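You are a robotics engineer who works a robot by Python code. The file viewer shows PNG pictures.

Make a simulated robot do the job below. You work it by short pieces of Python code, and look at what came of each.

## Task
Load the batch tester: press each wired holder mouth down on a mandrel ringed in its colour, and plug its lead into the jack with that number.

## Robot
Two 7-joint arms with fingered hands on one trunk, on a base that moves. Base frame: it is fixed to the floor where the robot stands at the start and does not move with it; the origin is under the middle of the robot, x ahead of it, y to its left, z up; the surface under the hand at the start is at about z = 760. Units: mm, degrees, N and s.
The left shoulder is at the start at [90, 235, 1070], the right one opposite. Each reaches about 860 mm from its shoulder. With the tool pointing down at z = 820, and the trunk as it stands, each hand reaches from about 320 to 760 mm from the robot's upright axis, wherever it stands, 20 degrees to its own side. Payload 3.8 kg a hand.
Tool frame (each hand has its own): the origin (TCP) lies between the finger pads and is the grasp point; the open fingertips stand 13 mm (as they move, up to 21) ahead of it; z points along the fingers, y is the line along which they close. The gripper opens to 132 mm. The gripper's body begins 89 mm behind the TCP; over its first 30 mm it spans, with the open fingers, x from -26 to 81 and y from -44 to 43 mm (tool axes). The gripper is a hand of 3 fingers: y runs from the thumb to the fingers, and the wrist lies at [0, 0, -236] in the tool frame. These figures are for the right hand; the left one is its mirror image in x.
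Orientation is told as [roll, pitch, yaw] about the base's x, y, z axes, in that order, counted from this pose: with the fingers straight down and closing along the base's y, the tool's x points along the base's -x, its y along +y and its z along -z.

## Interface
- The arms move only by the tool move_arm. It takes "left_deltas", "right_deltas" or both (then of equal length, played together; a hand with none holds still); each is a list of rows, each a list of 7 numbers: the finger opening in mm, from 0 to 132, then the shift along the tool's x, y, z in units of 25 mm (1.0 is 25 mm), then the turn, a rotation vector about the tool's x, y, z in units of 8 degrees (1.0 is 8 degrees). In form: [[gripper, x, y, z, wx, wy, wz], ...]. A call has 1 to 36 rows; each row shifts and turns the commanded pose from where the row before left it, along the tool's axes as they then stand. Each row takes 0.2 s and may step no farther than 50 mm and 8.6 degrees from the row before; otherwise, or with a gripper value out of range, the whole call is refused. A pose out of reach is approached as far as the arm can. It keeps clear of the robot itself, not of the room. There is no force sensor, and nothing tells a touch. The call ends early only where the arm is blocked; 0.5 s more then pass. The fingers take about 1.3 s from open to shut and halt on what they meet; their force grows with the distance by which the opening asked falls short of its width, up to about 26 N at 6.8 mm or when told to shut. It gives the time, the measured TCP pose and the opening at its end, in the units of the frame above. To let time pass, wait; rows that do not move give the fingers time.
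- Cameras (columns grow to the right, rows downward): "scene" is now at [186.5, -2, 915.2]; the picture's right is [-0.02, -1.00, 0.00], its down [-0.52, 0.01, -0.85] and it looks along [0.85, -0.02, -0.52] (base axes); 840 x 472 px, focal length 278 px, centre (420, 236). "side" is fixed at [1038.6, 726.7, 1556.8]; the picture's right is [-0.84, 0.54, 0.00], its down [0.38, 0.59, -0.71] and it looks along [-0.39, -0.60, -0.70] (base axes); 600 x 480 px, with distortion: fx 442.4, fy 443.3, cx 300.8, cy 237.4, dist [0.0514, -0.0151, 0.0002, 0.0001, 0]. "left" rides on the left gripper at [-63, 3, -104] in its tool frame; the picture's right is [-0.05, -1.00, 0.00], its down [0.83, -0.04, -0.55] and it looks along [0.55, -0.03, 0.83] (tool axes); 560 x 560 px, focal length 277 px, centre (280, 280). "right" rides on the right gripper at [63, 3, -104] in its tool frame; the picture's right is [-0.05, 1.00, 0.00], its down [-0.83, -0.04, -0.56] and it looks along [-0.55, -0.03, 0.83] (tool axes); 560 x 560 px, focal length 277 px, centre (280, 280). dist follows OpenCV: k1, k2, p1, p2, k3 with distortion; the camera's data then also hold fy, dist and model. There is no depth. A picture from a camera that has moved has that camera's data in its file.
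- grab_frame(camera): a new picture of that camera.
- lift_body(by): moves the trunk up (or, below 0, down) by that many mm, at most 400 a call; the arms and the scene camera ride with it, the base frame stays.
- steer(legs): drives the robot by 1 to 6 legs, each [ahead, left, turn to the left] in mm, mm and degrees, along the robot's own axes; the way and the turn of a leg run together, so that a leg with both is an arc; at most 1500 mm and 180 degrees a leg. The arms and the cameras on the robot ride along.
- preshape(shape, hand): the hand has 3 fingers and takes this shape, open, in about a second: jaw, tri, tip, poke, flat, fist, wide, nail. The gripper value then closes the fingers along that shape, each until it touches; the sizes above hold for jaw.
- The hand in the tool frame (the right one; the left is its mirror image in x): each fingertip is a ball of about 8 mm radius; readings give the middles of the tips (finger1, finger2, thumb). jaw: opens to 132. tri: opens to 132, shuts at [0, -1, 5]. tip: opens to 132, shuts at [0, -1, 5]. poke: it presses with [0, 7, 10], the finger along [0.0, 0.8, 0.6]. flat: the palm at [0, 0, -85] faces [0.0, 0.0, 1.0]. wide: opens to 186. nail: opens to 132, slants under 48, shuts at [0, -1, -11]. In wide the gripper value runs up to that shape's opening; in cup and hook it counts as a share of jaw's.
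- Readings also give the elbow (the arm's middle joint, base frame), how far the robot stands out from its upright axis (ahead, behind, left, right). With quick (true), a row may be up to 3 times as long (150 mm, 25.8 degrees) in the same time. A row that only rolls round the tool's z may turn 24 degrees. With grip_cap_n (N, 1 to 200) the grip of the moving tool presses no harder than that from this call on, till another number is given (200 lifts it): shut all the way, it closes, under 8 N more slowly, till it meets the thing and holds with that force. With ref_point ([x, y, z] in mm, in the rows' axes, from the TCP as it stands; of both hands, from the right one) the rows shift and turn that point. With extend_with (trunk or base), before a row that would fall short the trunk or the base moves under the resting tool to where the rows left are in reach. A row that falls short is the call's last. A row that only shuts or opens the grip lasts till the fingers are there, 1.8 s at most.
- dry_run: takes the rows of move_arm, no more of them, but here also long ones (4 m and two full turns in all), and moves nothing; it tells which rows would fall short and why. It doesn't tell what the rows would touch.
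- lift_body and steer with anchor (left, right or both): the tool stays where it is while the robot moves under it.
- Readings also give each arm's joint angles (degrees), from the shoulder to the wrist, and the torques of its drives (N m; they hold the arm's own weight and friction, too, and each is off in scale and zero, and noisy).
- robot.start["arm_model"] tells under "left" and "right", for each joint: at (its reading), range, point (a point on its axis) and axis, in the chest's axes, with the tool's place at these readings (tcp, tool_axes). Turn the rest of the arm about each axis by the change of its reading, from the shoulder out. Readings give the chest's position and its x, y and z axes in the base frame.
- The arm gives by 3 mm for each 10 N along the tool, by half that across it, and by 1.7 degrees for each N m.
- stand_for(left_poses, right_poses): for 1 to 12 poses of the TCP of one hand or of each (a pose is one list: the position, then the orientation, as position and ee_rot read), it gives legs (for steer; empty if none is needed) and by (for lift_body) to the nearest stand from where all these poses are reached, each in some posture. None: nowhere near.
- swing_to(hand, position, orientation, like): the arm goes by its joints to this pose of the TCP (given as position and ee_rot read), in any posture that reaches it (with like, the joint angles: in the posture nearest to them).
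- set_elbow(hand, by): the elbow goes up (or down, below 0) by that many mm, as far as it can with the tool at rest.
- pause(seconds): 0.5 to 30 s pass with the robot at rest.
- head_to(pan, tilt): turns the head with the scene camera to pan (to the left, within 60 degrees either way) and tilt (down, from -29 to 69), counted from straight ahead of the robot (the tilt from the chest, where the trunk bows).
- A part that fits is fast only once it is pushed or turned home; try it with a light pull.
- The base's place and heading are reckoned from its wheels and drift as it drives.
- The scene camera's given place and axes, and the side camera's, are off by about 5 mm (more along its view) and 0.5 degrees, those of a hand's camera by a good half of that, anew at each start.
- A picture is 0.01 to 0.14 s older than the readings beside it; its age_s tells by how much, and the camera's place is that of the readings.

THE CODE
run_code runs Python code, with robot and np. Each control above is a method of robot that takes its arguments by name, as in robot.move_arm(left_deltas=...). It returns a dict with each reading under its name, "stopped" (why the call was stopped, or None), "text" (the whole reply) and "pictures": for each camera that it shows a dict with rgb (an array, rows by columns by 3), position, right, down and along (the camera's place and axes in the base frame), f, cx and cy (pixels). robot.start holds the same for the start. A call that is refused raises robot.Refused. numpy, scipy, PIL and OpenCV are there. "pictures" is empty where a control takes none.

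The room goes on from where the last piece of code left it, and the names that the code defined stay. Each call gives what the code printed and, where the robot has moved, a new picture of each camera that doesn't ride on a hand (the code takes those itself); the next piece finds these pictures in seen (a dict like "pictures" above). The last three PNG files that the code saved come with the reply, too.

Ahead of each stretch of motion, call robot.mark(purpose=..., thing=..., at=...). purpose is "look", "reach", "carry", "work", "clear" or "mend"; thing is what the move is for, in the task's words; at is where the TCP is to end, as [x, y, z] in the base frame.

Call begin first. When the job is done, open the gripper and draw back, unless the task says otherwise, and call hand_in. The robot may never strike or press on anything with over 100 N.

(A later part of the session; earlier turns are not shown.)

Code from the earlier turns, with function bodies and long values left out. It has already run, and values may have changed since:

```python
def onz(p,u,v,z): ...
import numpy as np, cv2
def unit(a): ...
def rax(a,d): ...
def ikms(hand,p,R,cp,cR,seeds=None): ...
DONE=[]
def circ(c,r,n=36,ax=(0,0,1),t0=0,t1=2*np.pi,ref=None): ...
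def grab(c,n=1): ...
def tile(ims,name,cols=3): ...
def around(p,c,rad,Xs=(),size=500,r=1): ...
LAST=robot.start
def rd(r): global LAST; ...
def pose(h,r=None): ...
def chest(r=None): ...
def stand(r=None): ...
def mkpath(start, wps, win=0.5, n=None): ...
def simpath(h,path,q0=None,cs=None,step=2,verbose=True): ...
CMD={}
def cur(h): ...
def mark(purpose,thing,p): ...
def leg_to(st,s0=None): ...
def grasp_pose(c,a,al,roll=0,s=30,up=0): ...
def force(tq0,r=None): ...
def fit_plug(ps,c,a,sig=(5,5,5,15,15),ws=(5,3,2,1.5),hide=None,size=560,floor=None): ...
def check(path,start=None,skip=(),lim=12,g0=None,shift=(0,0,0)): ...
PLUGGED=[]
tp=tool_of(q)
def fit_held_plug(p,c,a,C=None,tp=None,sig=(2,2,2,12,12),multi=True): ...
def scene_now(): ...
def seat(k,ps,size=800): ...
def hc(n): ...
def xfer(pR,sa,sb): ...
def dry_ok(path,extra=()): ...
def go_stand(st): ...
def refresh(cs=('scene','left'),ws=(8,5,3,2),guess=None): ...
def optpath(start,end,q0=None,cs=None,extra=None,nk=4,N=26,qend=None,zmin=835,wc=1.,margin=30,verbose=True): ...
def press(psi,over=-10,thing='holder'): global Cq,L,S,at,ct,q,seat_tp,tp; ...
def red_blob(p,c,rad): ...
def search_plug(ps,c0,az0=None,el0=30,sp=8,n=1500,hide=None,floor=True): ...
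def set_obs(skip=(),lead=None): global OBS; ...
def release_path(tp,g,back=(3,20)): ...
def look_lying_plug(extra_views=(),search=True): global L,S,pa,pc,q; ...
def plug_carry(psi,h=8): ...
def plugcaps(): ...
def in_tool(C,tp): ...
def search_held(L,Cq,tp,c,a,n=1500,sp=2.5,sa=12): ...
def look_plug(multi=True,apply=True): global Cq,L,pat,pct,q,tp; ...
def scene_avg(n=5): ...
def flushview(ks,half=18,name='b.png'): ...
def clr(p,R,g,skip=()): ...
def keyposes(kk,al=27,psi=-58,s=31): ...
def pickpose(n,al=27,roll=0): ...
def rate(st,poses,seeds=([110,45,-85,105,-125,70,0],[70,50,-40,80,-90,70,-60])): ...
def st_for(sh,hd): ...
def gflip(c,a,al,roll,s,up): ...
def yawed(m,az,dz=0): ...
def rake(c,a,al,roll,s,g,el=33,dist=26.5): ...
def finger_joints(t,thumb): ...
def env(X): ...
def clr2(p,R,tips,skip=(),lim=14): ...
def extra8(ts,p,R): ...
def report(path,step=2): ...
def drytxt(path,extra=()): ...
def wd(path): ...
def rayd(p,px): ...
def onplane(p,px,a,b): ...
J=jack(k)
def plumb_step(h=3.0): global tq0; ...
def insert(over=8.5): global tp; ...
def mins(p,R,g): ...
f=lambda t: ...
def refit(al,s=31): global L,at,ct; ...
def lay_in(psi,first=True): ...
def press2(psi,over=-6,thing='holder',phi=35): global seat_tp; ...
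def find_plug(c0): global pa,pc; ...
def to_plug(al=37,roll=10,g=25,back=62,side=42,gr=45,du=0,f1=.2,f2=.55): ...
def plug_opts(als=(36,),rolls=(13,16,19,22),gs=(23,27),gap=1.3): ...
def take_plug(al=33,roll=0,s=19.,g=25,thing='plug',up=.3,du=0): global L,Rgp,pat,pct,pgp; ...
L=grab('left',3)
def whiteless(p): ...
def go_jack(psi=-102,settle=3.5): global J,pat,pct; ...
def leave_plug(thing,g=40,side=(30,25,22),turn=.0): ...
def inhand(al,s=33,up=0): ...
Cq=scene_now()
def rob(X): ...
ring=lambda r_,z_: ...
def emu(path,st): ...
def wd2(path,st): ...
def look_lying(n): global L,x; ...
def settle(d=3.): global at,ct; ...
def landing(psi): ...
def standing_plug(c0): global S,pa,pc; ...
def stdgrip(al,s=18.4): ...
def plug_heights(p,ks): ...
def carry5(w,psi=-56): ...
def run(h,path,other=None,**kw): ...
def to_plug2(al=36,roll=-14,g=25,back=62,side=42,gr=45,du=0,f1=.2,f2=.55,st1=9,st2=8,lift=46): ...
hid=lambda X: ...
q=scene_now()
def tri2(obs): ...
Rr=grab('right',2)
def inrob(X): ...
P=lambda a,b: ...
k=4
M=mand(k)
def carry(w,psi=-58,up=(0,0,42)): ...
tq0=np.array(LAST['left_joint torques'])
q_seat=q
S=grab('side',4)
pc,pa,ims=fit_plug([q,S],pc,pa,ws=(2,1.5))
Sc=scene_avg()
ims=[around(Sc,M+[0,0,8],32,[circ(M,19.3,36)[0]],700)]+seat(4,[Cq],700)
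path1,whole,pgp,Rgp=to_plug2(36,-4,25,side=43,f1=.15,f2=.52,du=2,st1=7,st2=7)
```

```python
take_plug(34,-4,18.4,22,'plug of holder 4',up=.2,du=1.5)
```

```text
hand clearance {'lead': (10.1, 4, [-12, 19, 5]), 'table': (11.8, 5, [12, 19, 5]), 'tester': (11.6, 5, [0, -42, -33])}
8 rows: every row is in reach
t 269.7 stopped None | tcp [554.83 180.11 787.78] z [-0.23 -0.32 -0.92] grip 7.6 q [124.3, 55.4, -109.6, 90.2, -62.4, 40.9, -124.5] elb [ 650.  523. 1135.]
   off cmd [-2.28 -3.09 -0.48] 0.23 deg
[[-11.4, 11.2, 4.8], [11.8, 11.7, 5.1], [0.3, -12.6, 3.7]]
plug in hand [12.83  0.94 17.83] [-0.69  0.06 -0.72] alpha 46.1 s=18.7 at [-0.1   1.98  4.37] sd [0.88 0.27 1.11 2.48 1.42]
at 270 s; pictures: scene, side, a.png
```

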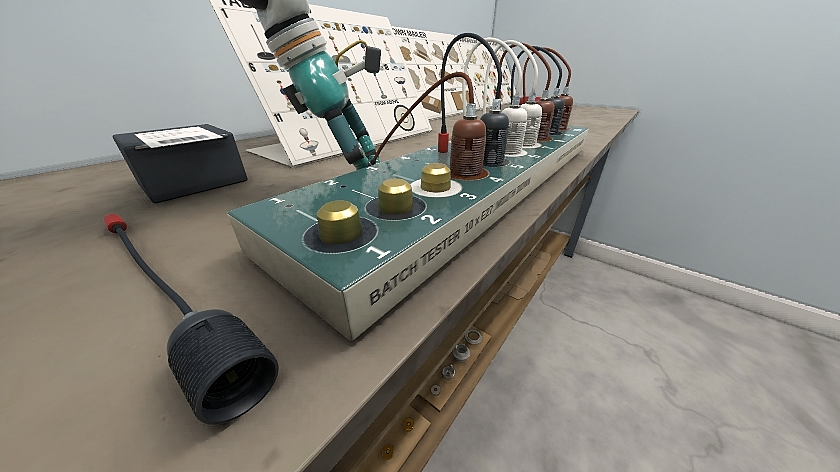

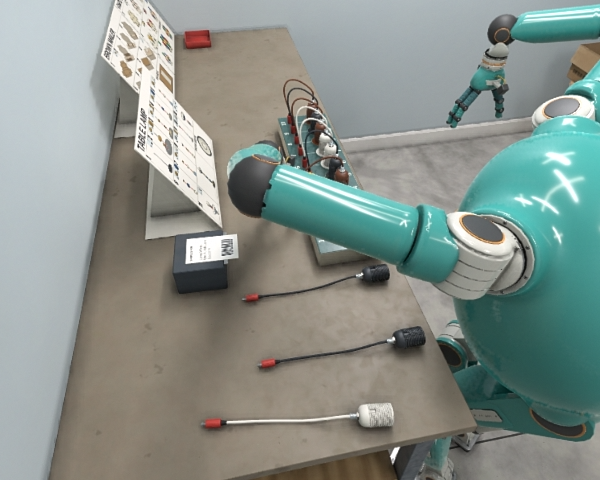

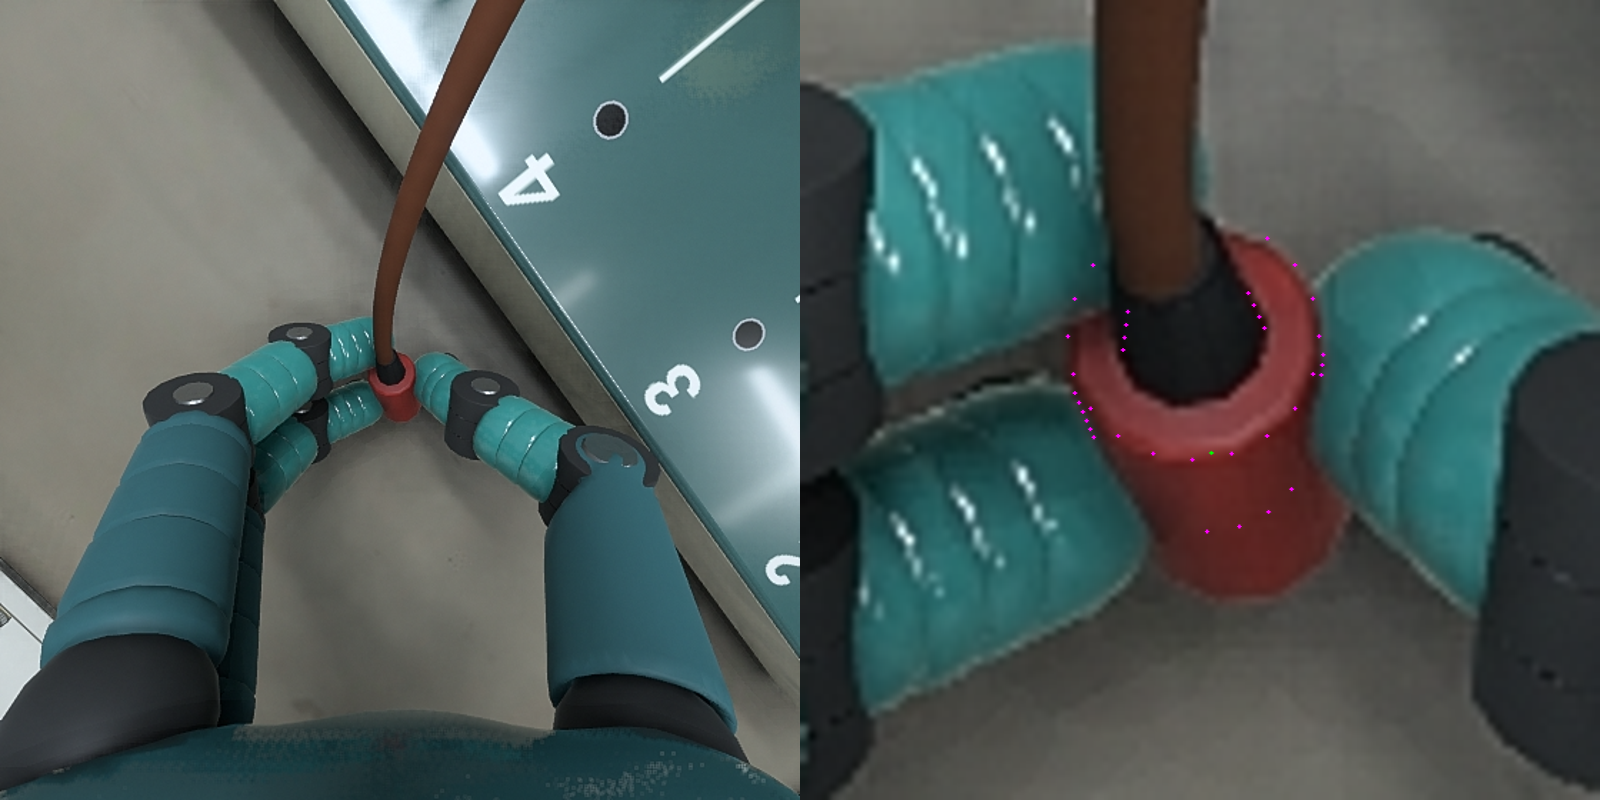

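```python
c_,a_=stdgrip(37,18.4);a_=unit(a_+[0,.12,0]);c_=c_+[0,-.8,0]
pct,pat,ims=fit_held_plug(L,c_,a_,multi=False);tile(ims,'a.png')
```

```text
plug in hand [14.43 -0.7  15.98] [-0.75  0.13 -0.65] alpha 40.4 s=18.7 at [0.39 1.69 3.87] sd [0.76 0.22 1.03 1.93 1.04]
at 270 s; pictures: a.png
```

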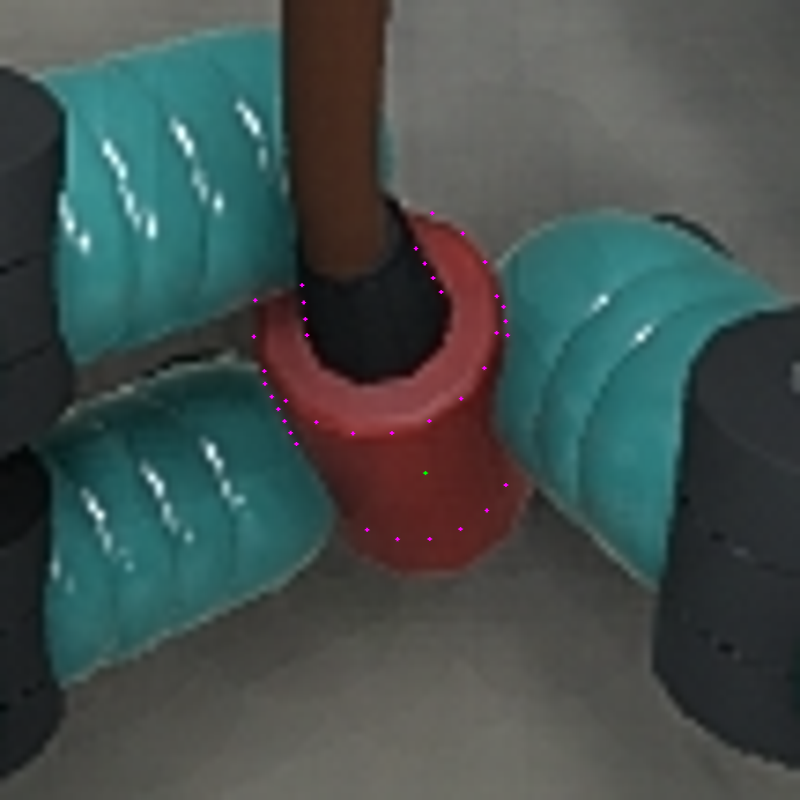

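```python
piv=pct+26*pat;a_=rax([0,1,0],5)@pat;print(np.degrees(np.arcsin(-a_[2])))
pct,pat,ims=fit_held_plug(L,piv-26*a_,a_,multi=False);tile(ims,'a.png')
```

```text
35.45139922246909
plug in hand [15.86 -1.93 14.23] [-0.8   0.17 -0.58] alpha 35.2 s=18.7 at [0.91 1.26 3.46] sd [0.7  0.13 1.02 0.9  0.62]
at 270 s; pictures: a.png
```

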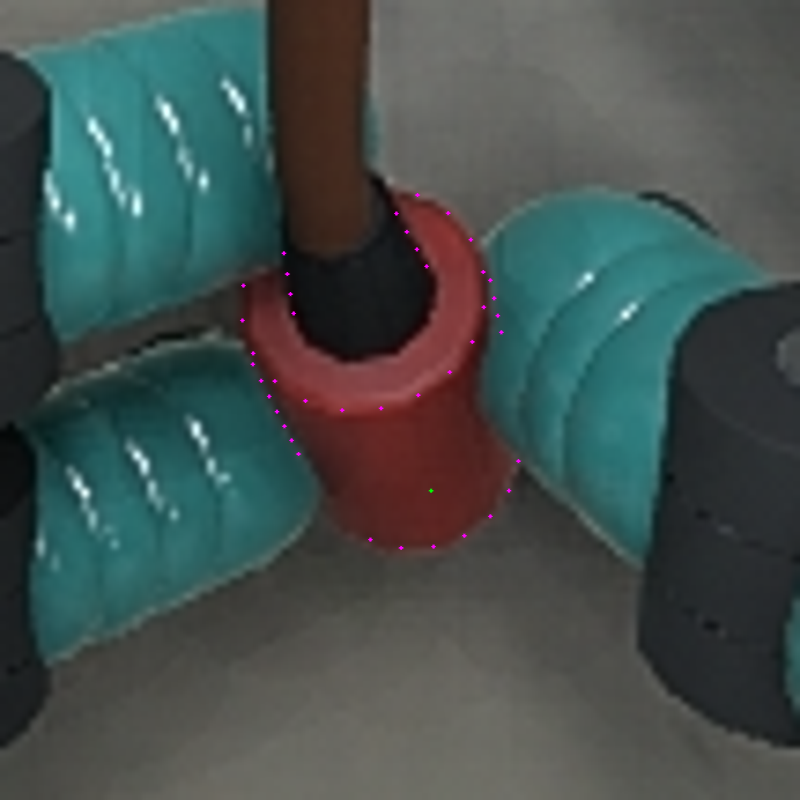

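```python
go_jack(-103,3.5)
```

```text
hand clearance {'tester': (2.7, 10, [12, 12, 5])}
tip [[564.0, 194.0, 764.0], [562.0, 197.0, 797.0], [530.0, 179.0, 830.0], [494.0, 166.0, 831.0], [482.0, 162.0, 818.0]]
[504, 482, 438, 396, 390] alpha 38.57346823209527
10 rows: every row is in reach
t 272.6 stopped None | tcp [477.75 161.99 845.68] z [-0.18 -0.76 -0.63] grip 7.8 q [115.7, 63.5, -98.6, 119.3, -142.6, 28.6, -38.1] elb [ 677.  566. 1109.]
   off cmd [-2.66 -2.46  0.05] 0.16 deg
[[-10.9, 8.9, 4.4], [11.8, 11.7, 5.1], [0.6, -10.7, 2.5]]
locate n 211 true-cmd [-1.39 -0.98 -0.08  0.17  0.06 -0.34] pic-cmd [-1.75 -2.46 -0.53] sd [0.34 0.26 0.17]
[np.float64(33.0), np.float64(33.0), np.float64(33.0), np.float64(33.0), np.float64(32.4)]
plug in hand [16.45 -2.09 15.1 ] [-0.79  0.2  -0.58] alpha 35.8 s=18.7 at [1.74 1.64 4.17] sd [0.24 0.14 0.37 0.82 0.69]
plug in hand [16.5  -2.07 15.05] [-0.79  0.2  -0.58] alpha 35.6 s=18.7 at [1.76 1.65 4.16] sd [0.24 0.16 0.37 0.87 0.77]
tip-J [-1.18  0.35  5.44] axis [ 0.01 -0.06  1.  ]
at 273 s; pictures: scene, side, a.png
```

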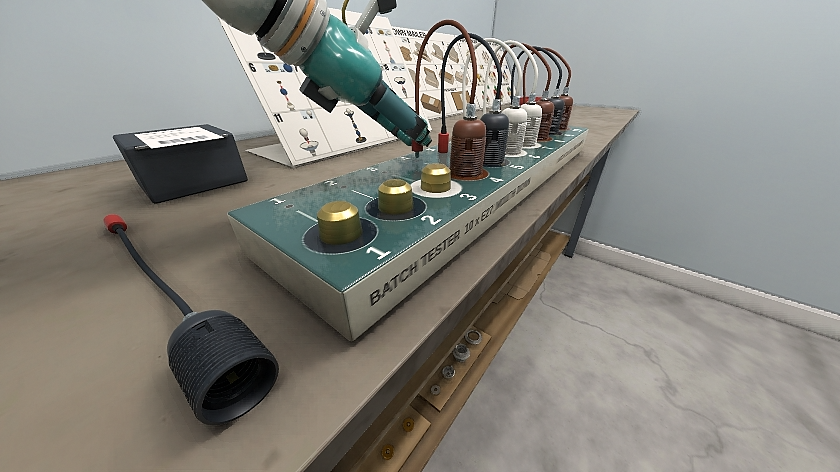

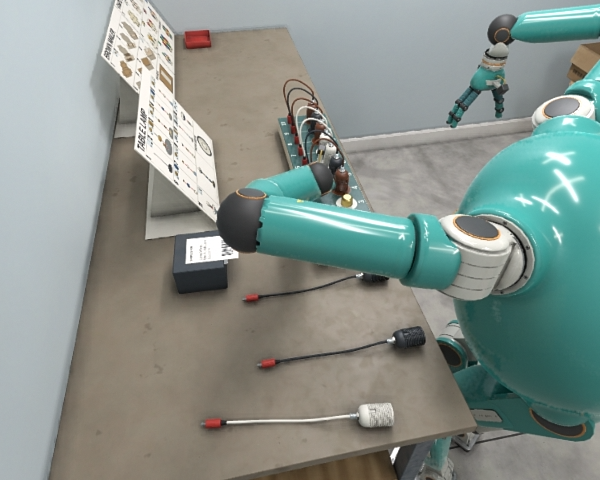

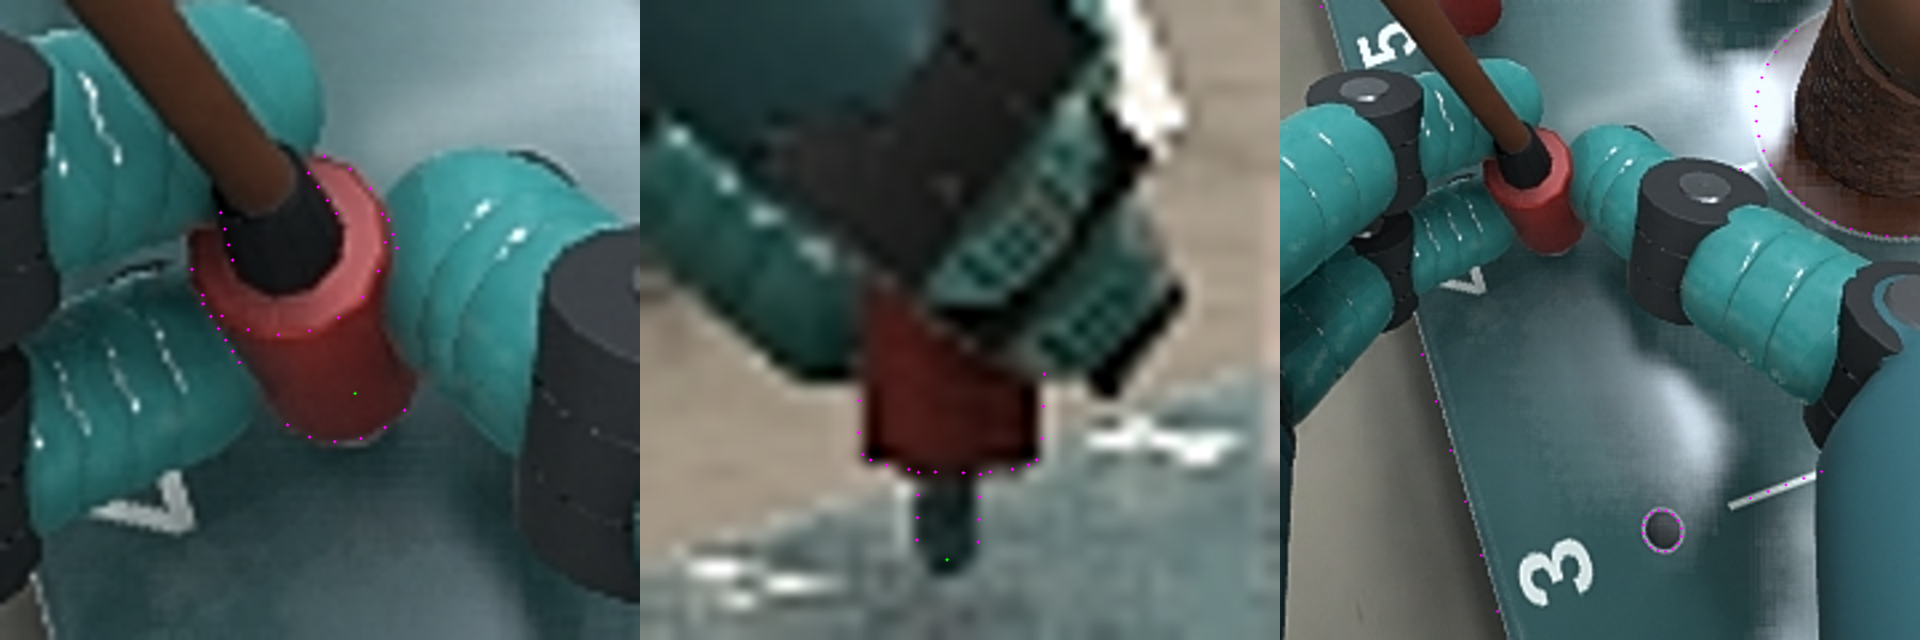

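```python
plumb_step(2.8)
```

```text
t 273.6 stopped None | tcp [477.53 164.26 841.88] z [-0.17 -0.8  -0.58] grip 7.8 q [110.3, 64.5, -94.7, 120.8, -150.6, 29.8, -35.6] elb [ 680.  579. 1087.]
   off cmd [-2.35 -0.65 -0.9 ] 0.34 deg
[[-10.9, 8.9, 4.4], [11.8, 11.7, 5.1], [0.6, -10.7, 2.5]]
locate n 225 true-cmd [1.01 0.7  0.05 0.05 0.03 0.03] pic-cmd [ 1.35 -0.34 -0.38] sd [0.32 0.25 0.17]
plug in hand [16.92 -2.21 15.12] [-0.8   0.2  -0.57] alpha 34.7 s=18.7 at [2.03 1.61 4.46] sd [0.24 0.17 0.37 0.83 0.82]
tip-J [1.01 1.07 2.45] axis [ 0.   -0.02  1.  ]
at 274 s; pictures: scene, side, a.png
```

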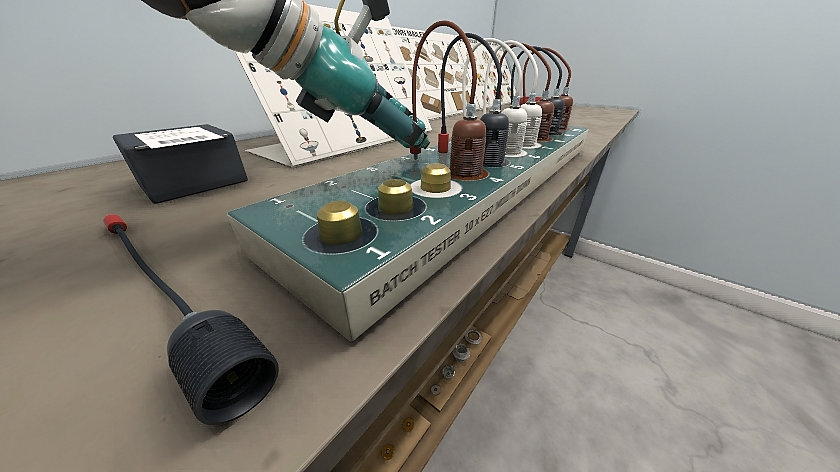

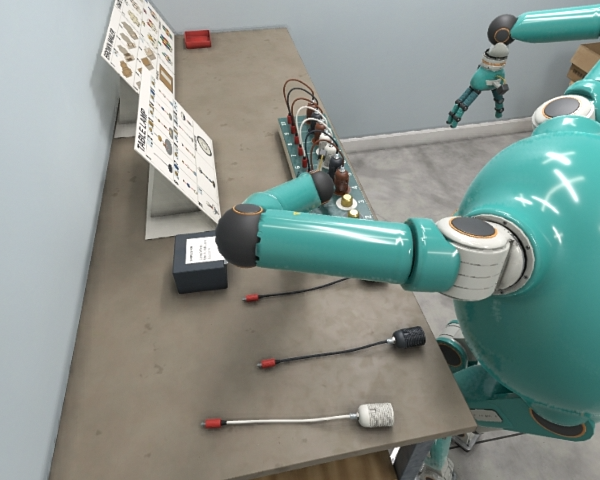

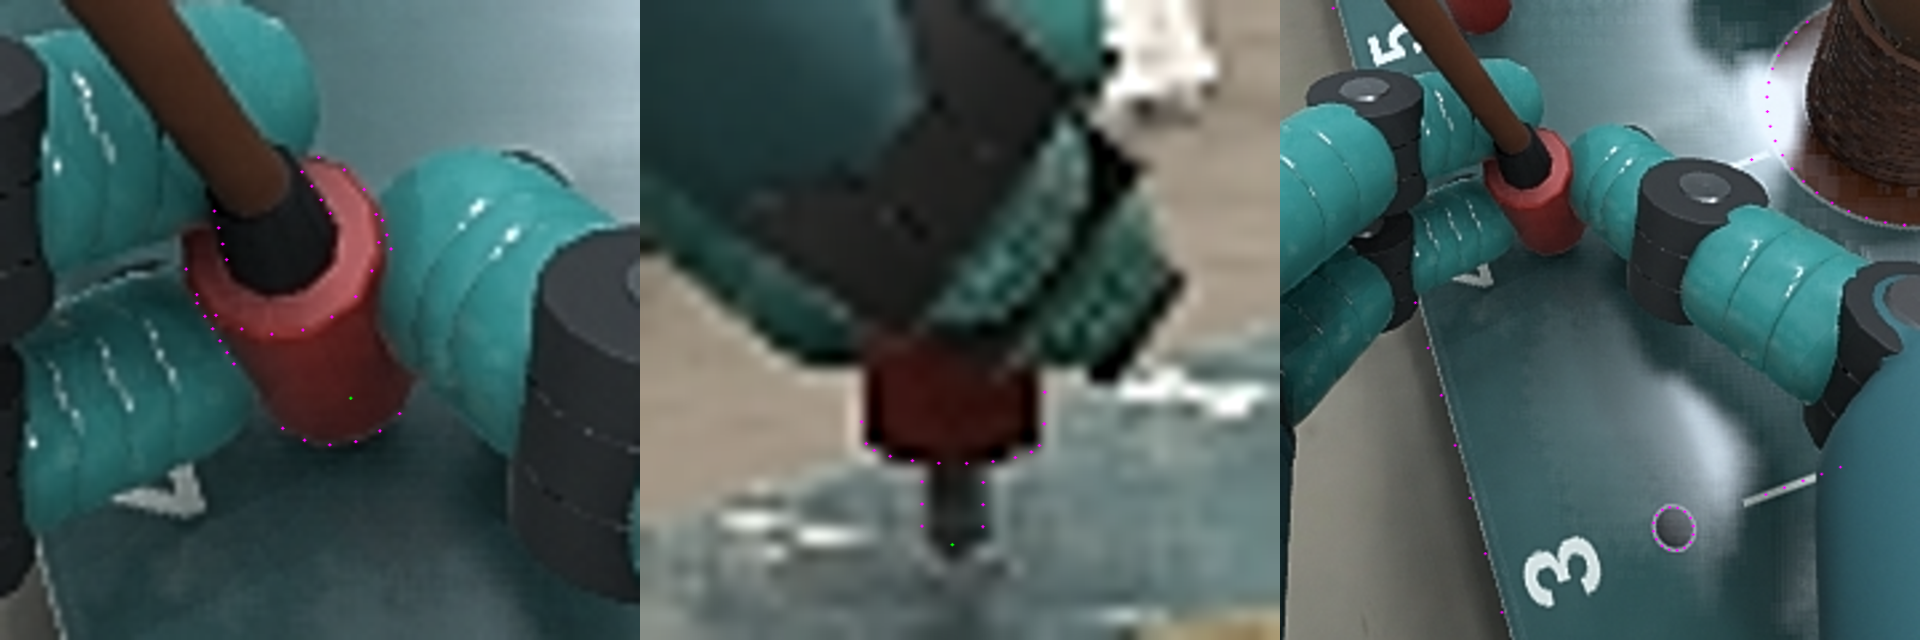

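```python
insert(9)
t=np.array(LAST['left_fingertips']);print('tips over top',[(tp[0]+tp[1]@tt-J).round(1).tolist() for tt in t])
```

```text
9 rows: every row is in reach
t 275.6 stopped None | tcp [477.33 163.11 831.08] z [-0.17 -0.81 -0.56] grip 7.5 q [100.7, 63.3, -86.9, 119.8, -152.6, 31.5, -40.6] elb [ 682.  584. 1052.]
   off cmd [-2.54 -1.94  8.15] 1.02 deg
force [-1.47 -1.46 12.4 ] [[-10.9, 8.9, 4.4], [11.8, 11.7, 5.1], [0.2, -10.7, 3.2]] None
locate n 216 true-cmd [-0.63 -0.88 -0.98 -0.67 -0.02 -0.18] pic-cmd [-1.11 -3.28 -1.19] sd [0.3  0.23 0.16]
plug in hand [16.41 -2.3  13.76] [-0.8   0.24 -0.55] alpha 33.6 s=18.7 at [1.5 2.2 3.4] sd [0.25 0.17 0.4  0.87 0.82]
tip-J [-0.9  -0.15 -8.18] axis [ 0.03 -0.01  1.  ]
tips over top [[1.4, -9.6, 29.7], [12.0, -0.3, 11.7], [-12.3, 3.4, 17.4]]
at 276 s; pictures: scene, side, a.png, b.png
```

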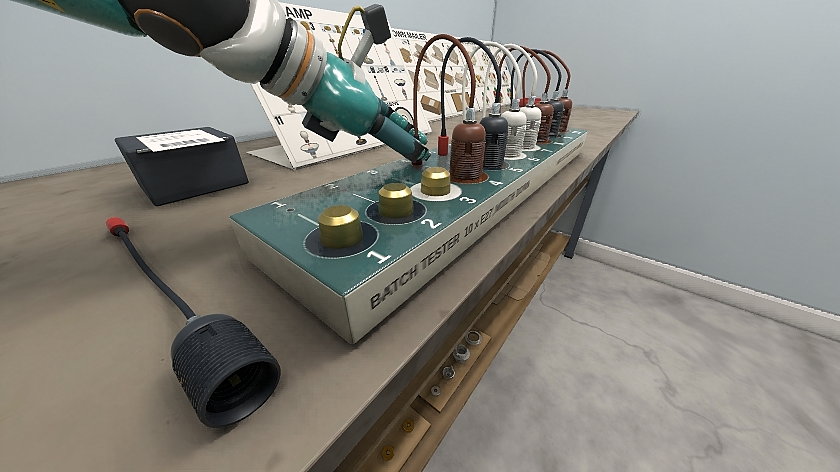

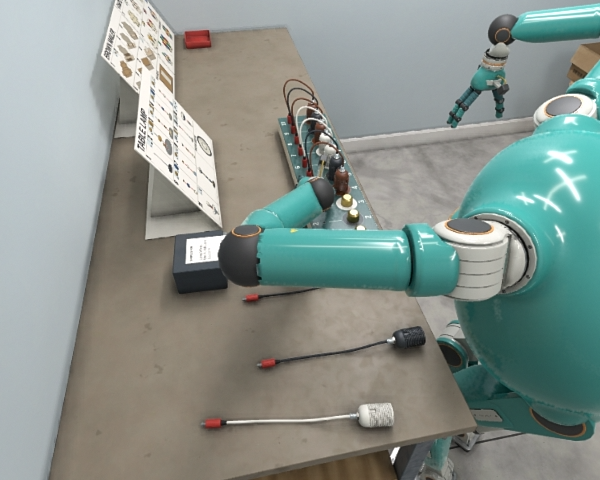

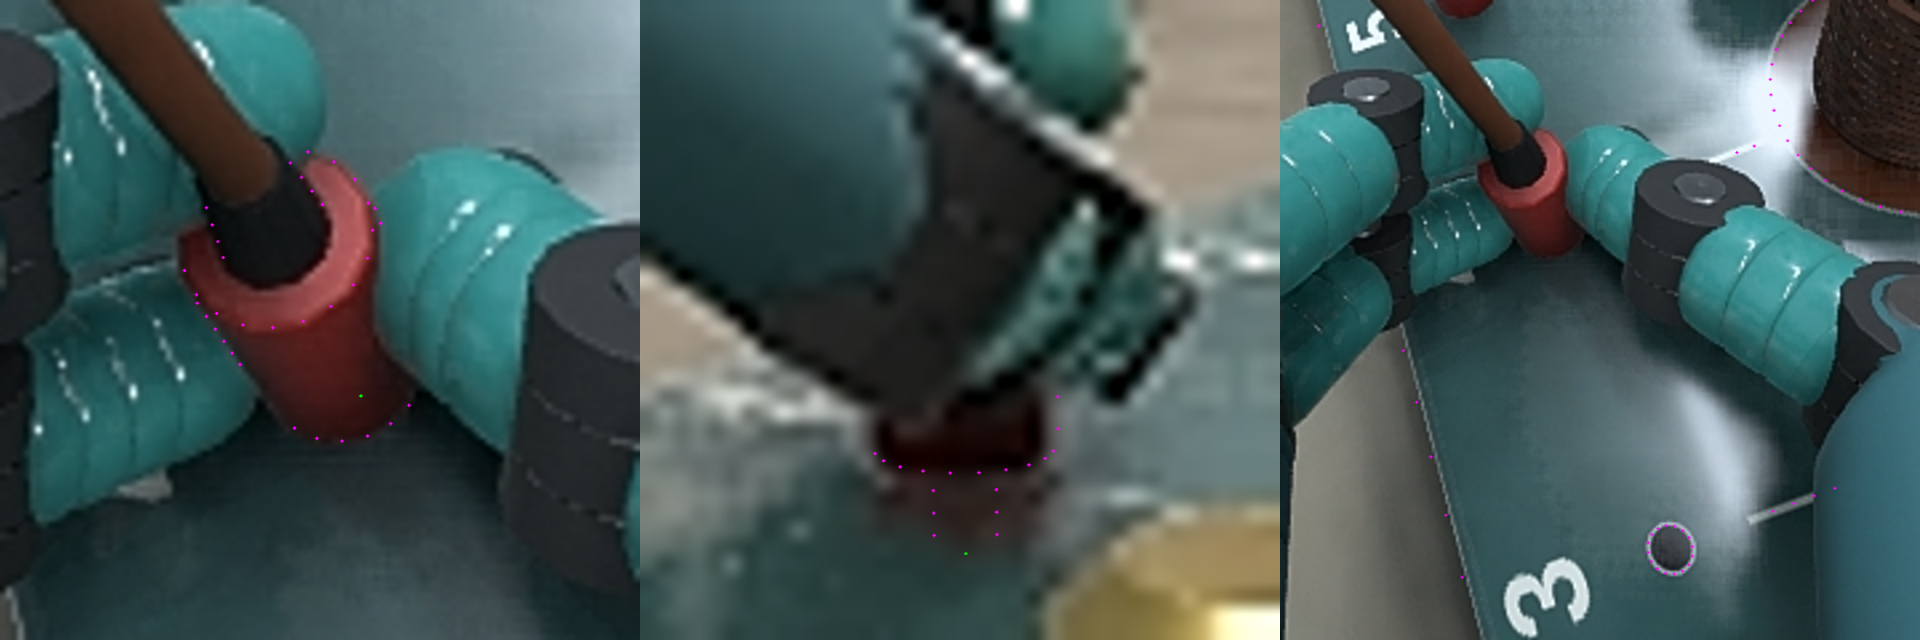

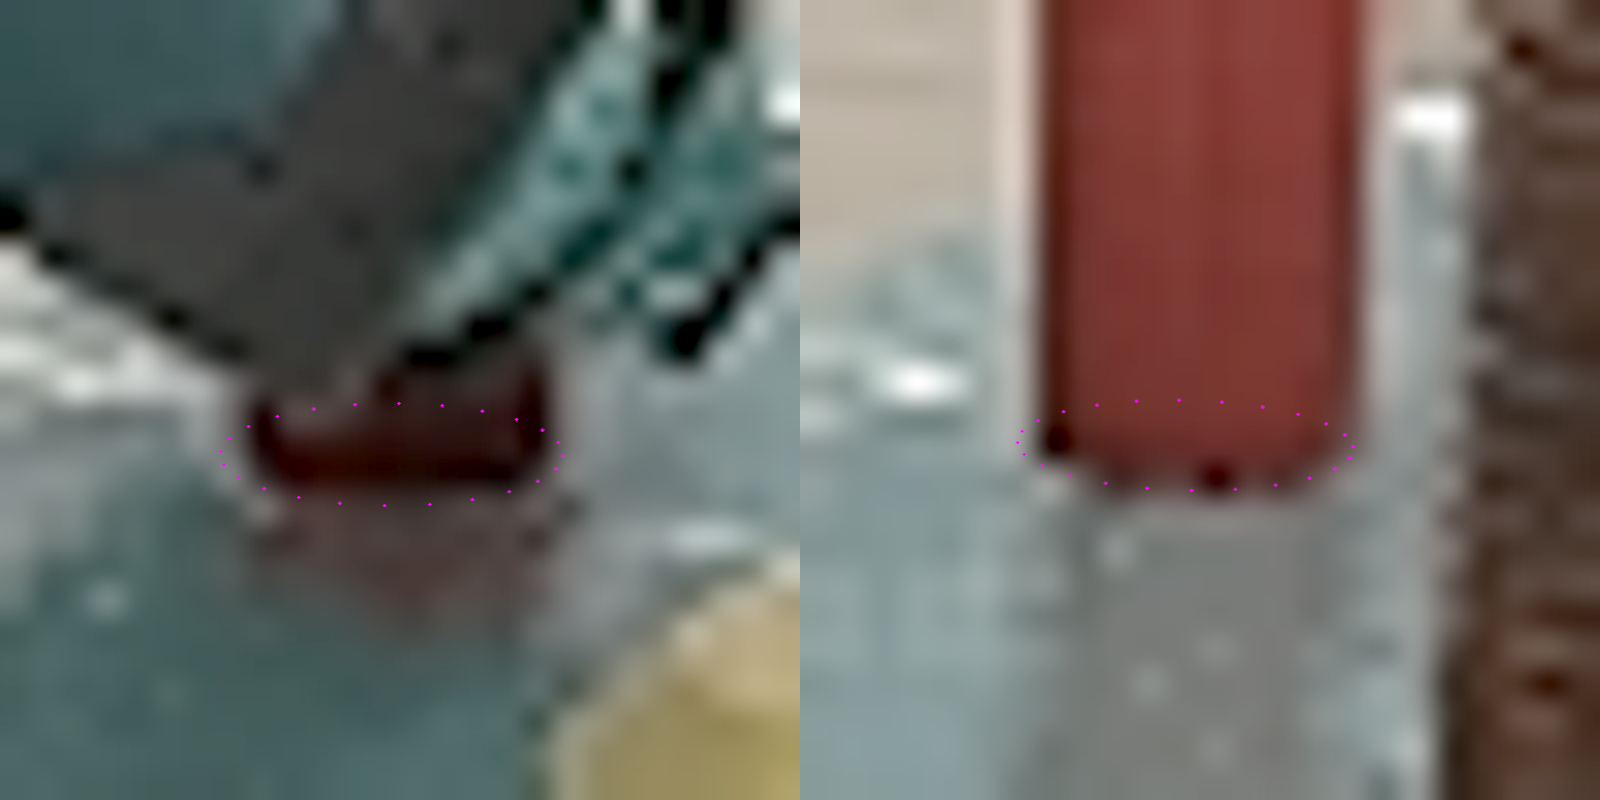

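```python
print(clr2(tp[0],tp[1],np.array(LAST['left_fingertips'])))
z0=pose('left')[0].copy();p0,Rc=cur('left')
r=run('left',[(p0-[0,0,1.7],Rc,0),(p0-[0,0,3.2],Rc,0)]);print('force',force(tq0),'moved',pose('left')[0]-z0,r['left_fingertips'])
sv=CMD['left'];CMD['left']=tp;look_plug(False,apply=False);CMD['left']=sv;flushview((4,5))
```

```text
{'tester': (3.1, [12, 12, 5])}
t 276.3 stopped None | tcp [476.95 162.97 830.78] z [-0.17 -0.81 -0.56] grip 7.5 q [99.6, 63.3, -85.3, 119.9, -152.0, 32.1, -42.0] elb [ 684.  587. 1049.]
   off cmd [-2.92 -2.08 11.05] 1.32 deg
force [-0.93 -1.91 16.55] moved [-0.37 -0.14 -0.3 ] [[-10.9, 8.9, 4.4], [12.0, 13.3, 5.3], [0.2, -10.7, 3.2]]
locate n 214 true-cmd [-0.42 -0.02 -0.48 -0.3  -0.02 -0.03] pic-cmd [-0.03 -1.3  -0.2 ] sd [0.3  0.22 0.15]
plug in hand [16.49 -1.96 13.37] [-0.81  0.23 -0.54] alpha 33.0 s=18.7 at [1.42 2.41 3.2 ] sd [0.25 0.16 0.41 0.85 0.75]
tip-J [-0.81 -0.01 -8.43] axis [ 0.02 -0.02  1.  ]
at 276 s; pictures: scene, side, a.png, b.png
```

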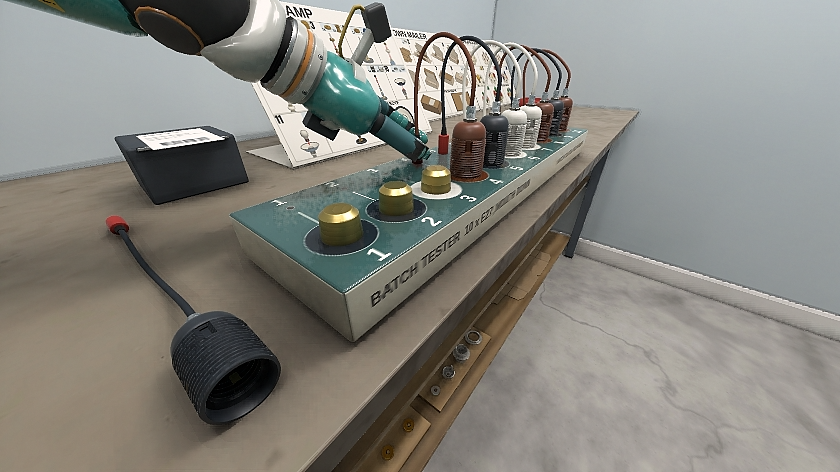

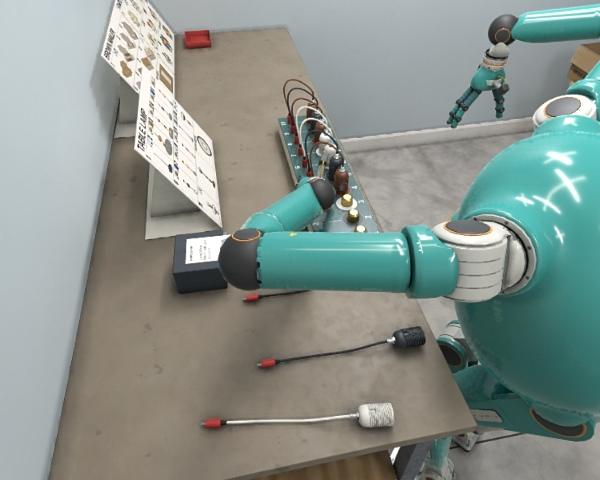

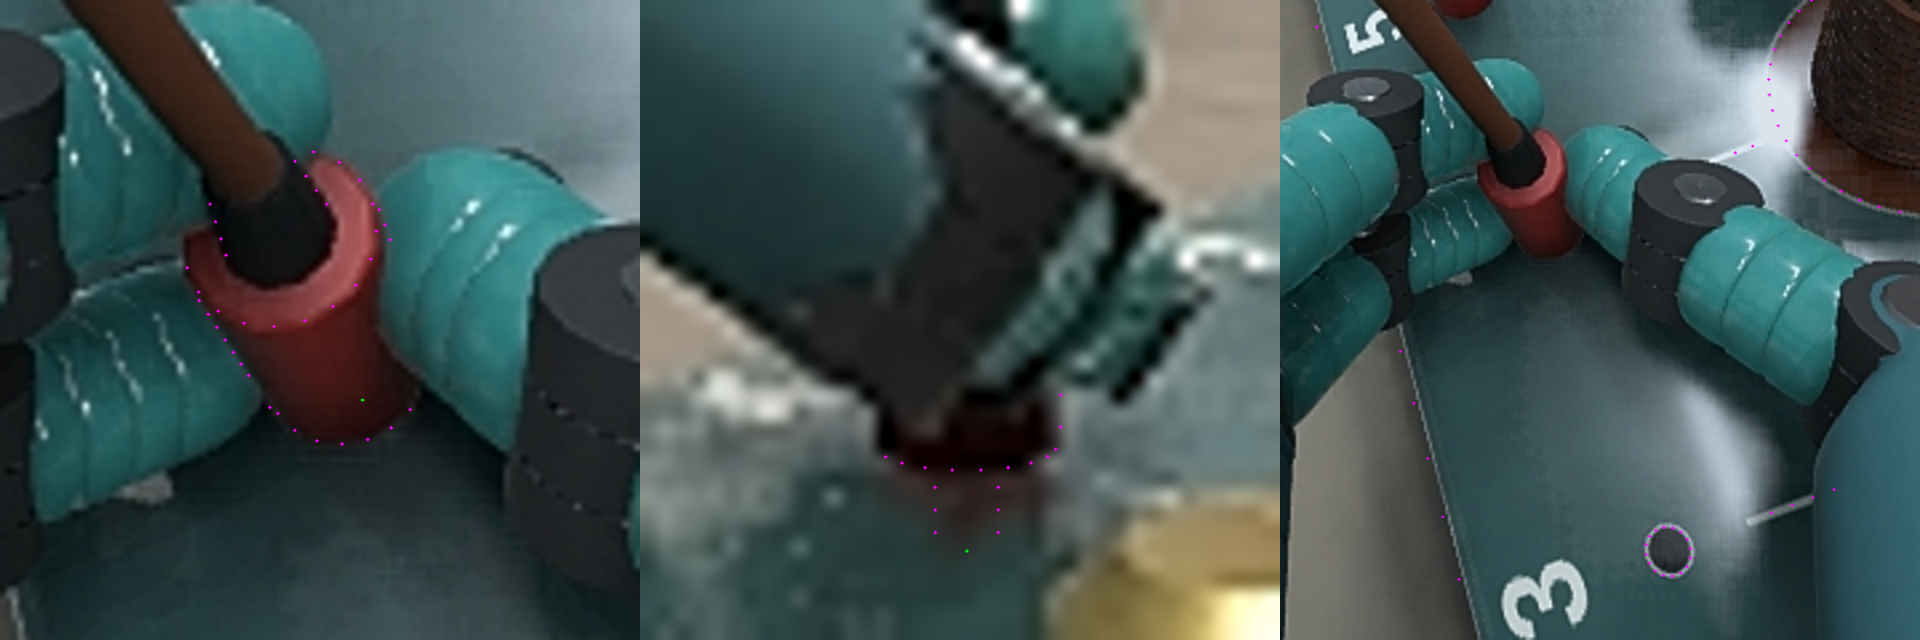

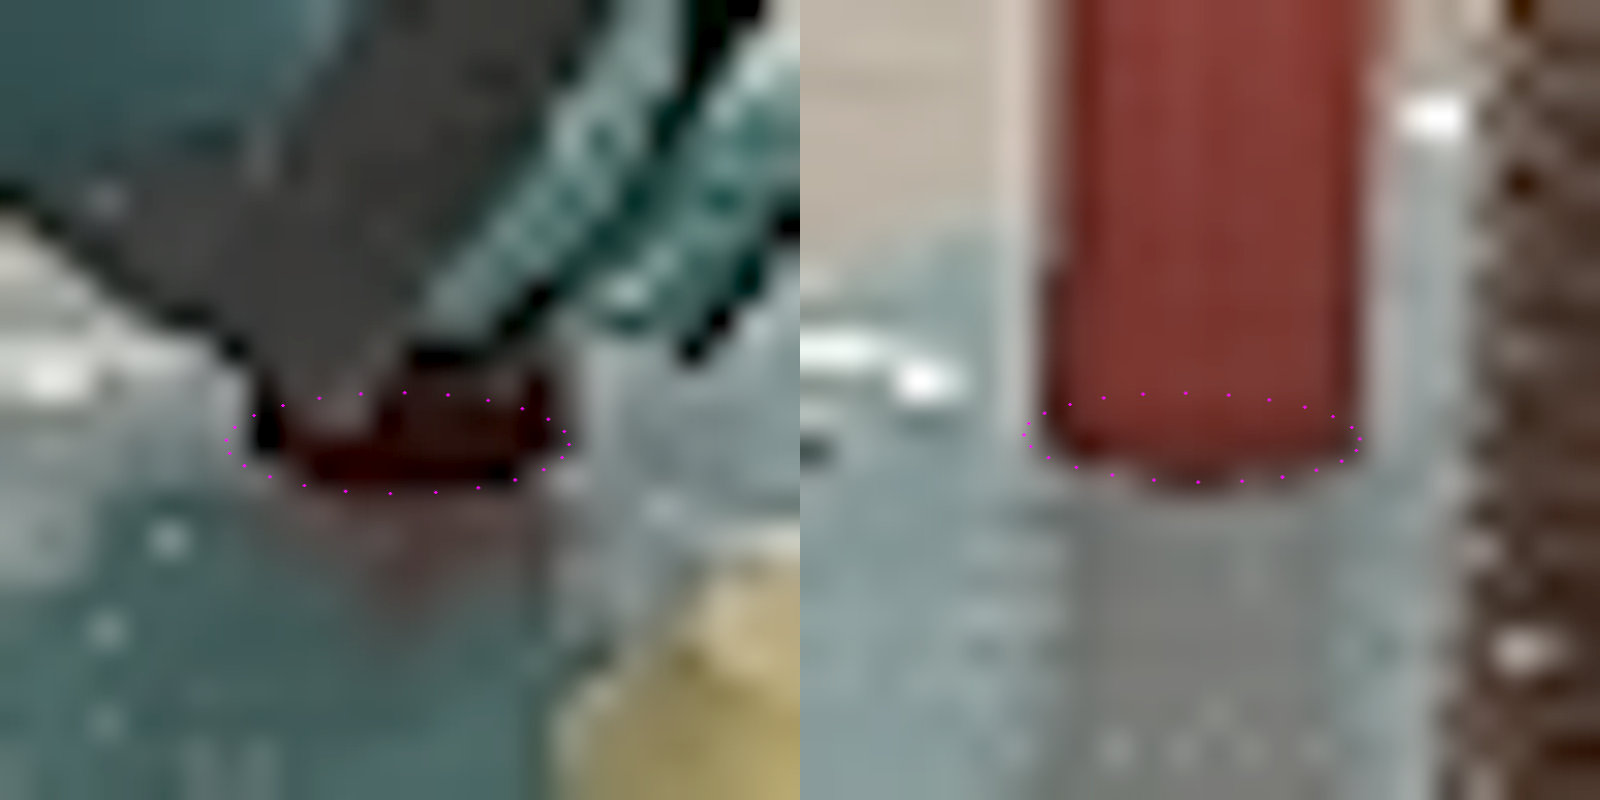

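```python
PLUGGED.append(4)
for px in [(30,249),(26,293),(0,340),(45,350)]: print(px,np.round(onz(Rr,*px,0)))
print('right',pose('right')[0],LAST['right_elbow'])
PGs=(pgp.copy(),Rgp.copy())
def pgpose(kk): return ('spg%d'%kk,(PGs[0]+[0,60*(4-kk),0],PGs[1]))
for sh,hd in [((310,826),-58),((305,822),-55),((315,830),-60)]:
    st=st_for(sh,hd)
    rate(st,[pgpose(3),pgpose(2),pgpose(1)]+keyposes(3,31,-58)[::2]+keyposes(1,36,-56)+[pickpose('W1',31),pickpose('K1',31),pickpose('K2',35),pickpose('K2',35,10),pickpose('K2',35,-10)])
    print('    right tcp',np.round(xfer(pose('right'),stand(),st)[0]))
```

```text
(30, 249) [-1012.  -461.    -0.]
(26, 293) [-1132.  -685.     0.]
(0, 340) [-1401.  -989.     0.]
(45, 350) [-1206. -1055.     0.]
right [-21.49  29.98 898.18] [-152.9, 276.2, 1190.6]
(73, 746, -58) ({'table': 97, 'tester': 305}, 'knee u', 297, 'shoulder', array([ 310.,  826., 1058.]))
     spg3 e0 q7:37 teste72 | spg2 e0 q6:42 teste72 | spg1 e0 q6:45 teste74 | place3 e0 q5:15 mand47 | ins3 e0 q5:45 teste60 | place1 e0 q4:12 teste73 | pg1 e0 q6:17 teste56 | ins1 e0 q4:23 teste72 | W1 e0 q4:15 table60 | K1 e0 q4:38 teste47 | K2 e0 q4:10 table52 | K2 e0 q4:7 table50 | K2 e0 q4:13 table51
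    right tcp [-157.  216.  898.]
(73, 730, -55) ({'table': 99, 'tester': 293}, 'knee u', 299, 'shoulder', array([ 305.,  822., 1058.]))
     spg3 e0 q7:37 teste72 | spg2 e0 q6:41 teste72 | spg1 e0 q6:43 teste74 | place3 e0 q5:15 mand47 | ins3 e0 q5:45 teste60 | place1 e0 q4:11 teste73 | pg1 e0 q6:17 teste56 | ins1 e0 q4:23 teste72 | W1 e0 q4:17 table60 | K1 e0 q4:38 teste47 | K2 e0 q4:10 table52 | K2 e0 q4:7 table50 | K2 e0 q4:13 table51
    right tcp [-128.  189.  898.]
(76, 759, -60) ({'table': 93, 'tester': 313}, 'knee u', 298, 'shoulder', array([ 315.,  830., 1058.]))
     spg3 e0 q7:38 teste72 | spg2 e0 q6:43 teste72 | spg1 e0 q6:46 teste74 | place3 e0 q5:15 mand47 | ins3 e0 q5:45 teste60 | place1 e0 q4:13 teste73 | pg1 e0 q6:18 teste56 | ins1 e0 q4:24 teste72 | W1 e0 q4:15 table60 | K1 e0 q4:38 teste47 | K2 e0 q4:10 table52 | K2 e0 q4:7 table50 | K2 e0 q4:13 table51
    right tcp [-172.  237.  898.]
at 276 s; pictures: none, as the robot has not moved
```

```python
r=leave_plug('plug of holder 4',g=44,side=(40,26,30))
q4_=scene_now();ims=plug_heights(q4_,(4,5))
stD=st_for((310,826),-58);s0=stand();mid=(s0[0]-52,s0[1]+48,s0[2])
legs=[leg_to(mid),leg_to(stD,mid)];print(np.round(legs,1))
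mark('reach','white holder for mandrel 3',pickpose('W1',31)[1][0])
r=rd(robot.steer(legs=[list(map(float,l)) for l in legs]));print(r['stopped'],stand());CMD.clear()
ims2=refresh(cs=('scene','left'));tile(ims,'b.png');print(cur('left'))
```

```text
hand clearance {'tester': (5.3, 0, [12, 21, 5]), 'loop4': (3.3, 1, [-12, 21, 5]), 'plug4': (4.8, 0, [-12, 21, 5])}
[386, 364, 366]
9 rows: every row is in reach
t 279.2 stopped None | tcp [526.27 229.17 889.58] z [-0.16 -0.7  -0.7 ] grip 43.0 q [120.3, 79.6, -97.2, 126.0, -111.6, 29.3, -66.7] elb [ 684.  653. 1145.]
   off cmd [-2.66 -3.64 -0.52] 0.78 deg
4 [-0.02 -0.03 -0.31 -0.04 -0.05] [0.26 0.27 0.35 1.36 1.55]
5 [-0.1  -0.08 -0.27  0.22 -0.29] [0.26 0.28 0.36 1.29 1.65]
[[-70.2  -9.1   0. ]
 [-95.2  58.8  -7.9]]
None [ 70.31 743.03 -58.12]
drift [-0.36  0.8   0.04] [0.18 0.08 0.06]
scene n 341 d [-1.33 -0.98  1.34 -0.02  0.22 -0.05] med 0.32
left n 322 d [ 0.65 -0.55 -0.15 -0.16 -0.17 -0.  ] med 0.47
stand [ 69.38 743.37 -58.07] ({'table': 100, 'tester': 305}, 'knee u', 294, 'shoulder', array([ 306.,  823., 1058.]))
(array([415.08, 340.25, 888.96]), array([[ 0.44,  0.86, -0.26],
       [ 0.56, -0.49, -0.67],
       [-0.7 ,  0.15, -0.7 ]]))
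at 281 s; pictures: scene, side, b.png
```

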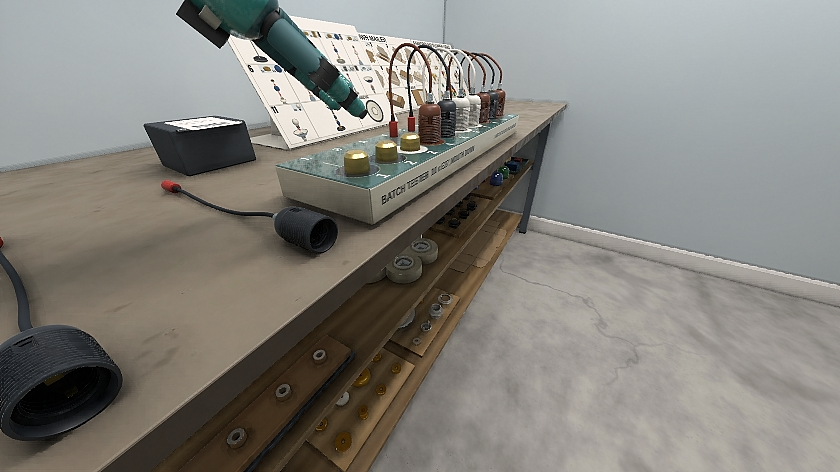

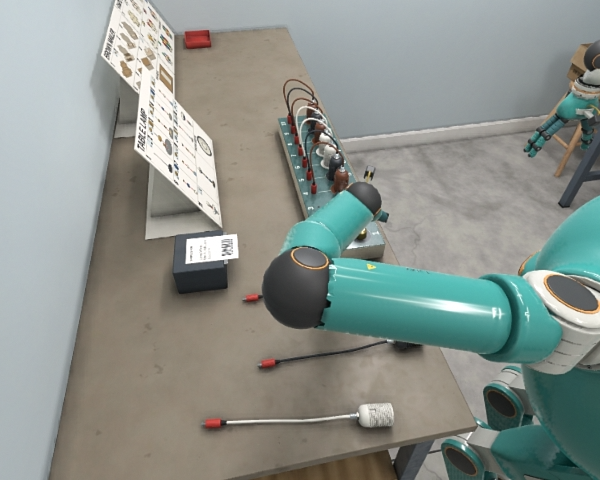

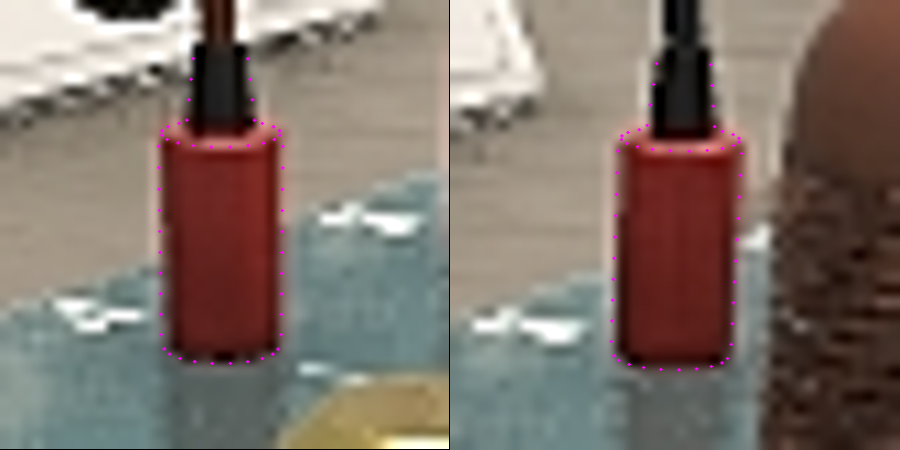

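```python
n='W1';al=31;set_obs()
pg,Rg=grasp_pose(*hc(n),al,0,31,.5); pre=(pg-60*Rg[:,2],Rg)
sols=ikms('left',*pre,*chest(),[[110,100,-90,110,-60,70,-40],[100,130,-100,120,-60,70,-50]])
for s_ in sols: print(np.round(s_[0]),s_[1:])
qe=sols[0]
way,Q=optpath(cur('left'),(pre[0]+[2,-22,18],Rg),qend=qe[0],nk=4,zmin=875,margin=35,via=[0,0,20],verbose=False)
path=mkpath(cur('left'),[(p,R,50,235,42) for p,R in way]+[(*pre,50,120)],win=.55)
print(len(path),wd(path));check(path);simpath('left',path);print(drytxt(path,[(pg,Rg,50)]))
```

```text
[100. 126. -97. 124. -53.  77. -32.] (np.float64(0.0001925662176036589), ('table', 'cam', 111), np.float64(0.005748384095410055))
[101. 126. -98. 124. -54.  78. -32.] (np.float64(0.0002237380700117056), ('table', 'cam', 111), np.float64(0.014715679518846381))
20 [364, 358, 354, 353, 353, 352, 354, 359, 363, 359]
hand clearance {}
1 [424. 352. 887.] [ 121.   81.  -98.  127. -107.   31.  -66.] e0.0 ('mand', 'hand', 123) [ 628.  748. 1149.]
3 [445. 388. 881.] [123.  86. -98. 128. -96.  38. -62.] e0.0 ('tester', 'hand', 141) [ 629.  774. 1156.]
5 [465. 430. 877.] [124.  91. -99. 128. -85.  45. -58.] e0.0 ('tester', 'hand', 157) [ 628.  801. 1160.]
7 [484. 475. 875.] [125.  96. -99. 128. -76.  52. -53.] e0.0 ('tester', 'cam', 172) [ 625.  830. 1162.]
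9 [499. 525. 876.] [ 126.  102. -100.  128.  -69.   60.  -47.] e0.0 ('table', 'hand', 187) [ 620.  864. 1160.]
11 [512. 578. 878.] [ 125.  108. -101.  128.  -63.   68.  -41.] e0.0 ('table', 'cam', 189) [ 610.  899. 1157.]
13 [522. 631. 877.] [ 124.  115. -102.  126.  -58.   76.  -35.] e0.0 ('table', 'cam', 175) [ 598.  932. 1152.]
15 [532. 686. 866.] [ 121.  121. -104.  124.  -56.   81.  -29.] e0.0 ('table', 'cam', 150) [ 582.  962. 1149.]
17 [535. 734. 845.] [ 117.  126. -108.  123.  -56.   82.  -28.] e0.0 ('table', 'cam', 121) [ 565.  986. 1148.]
19 [534. 747. 835.] [ 116.  127. -109.  124.  -57.   81.  -29.] e0.0 ('table', 'cam', 111) [ 560.  993. 1148.]
every row is in reach
at 281 s; pictures: scene, side
```

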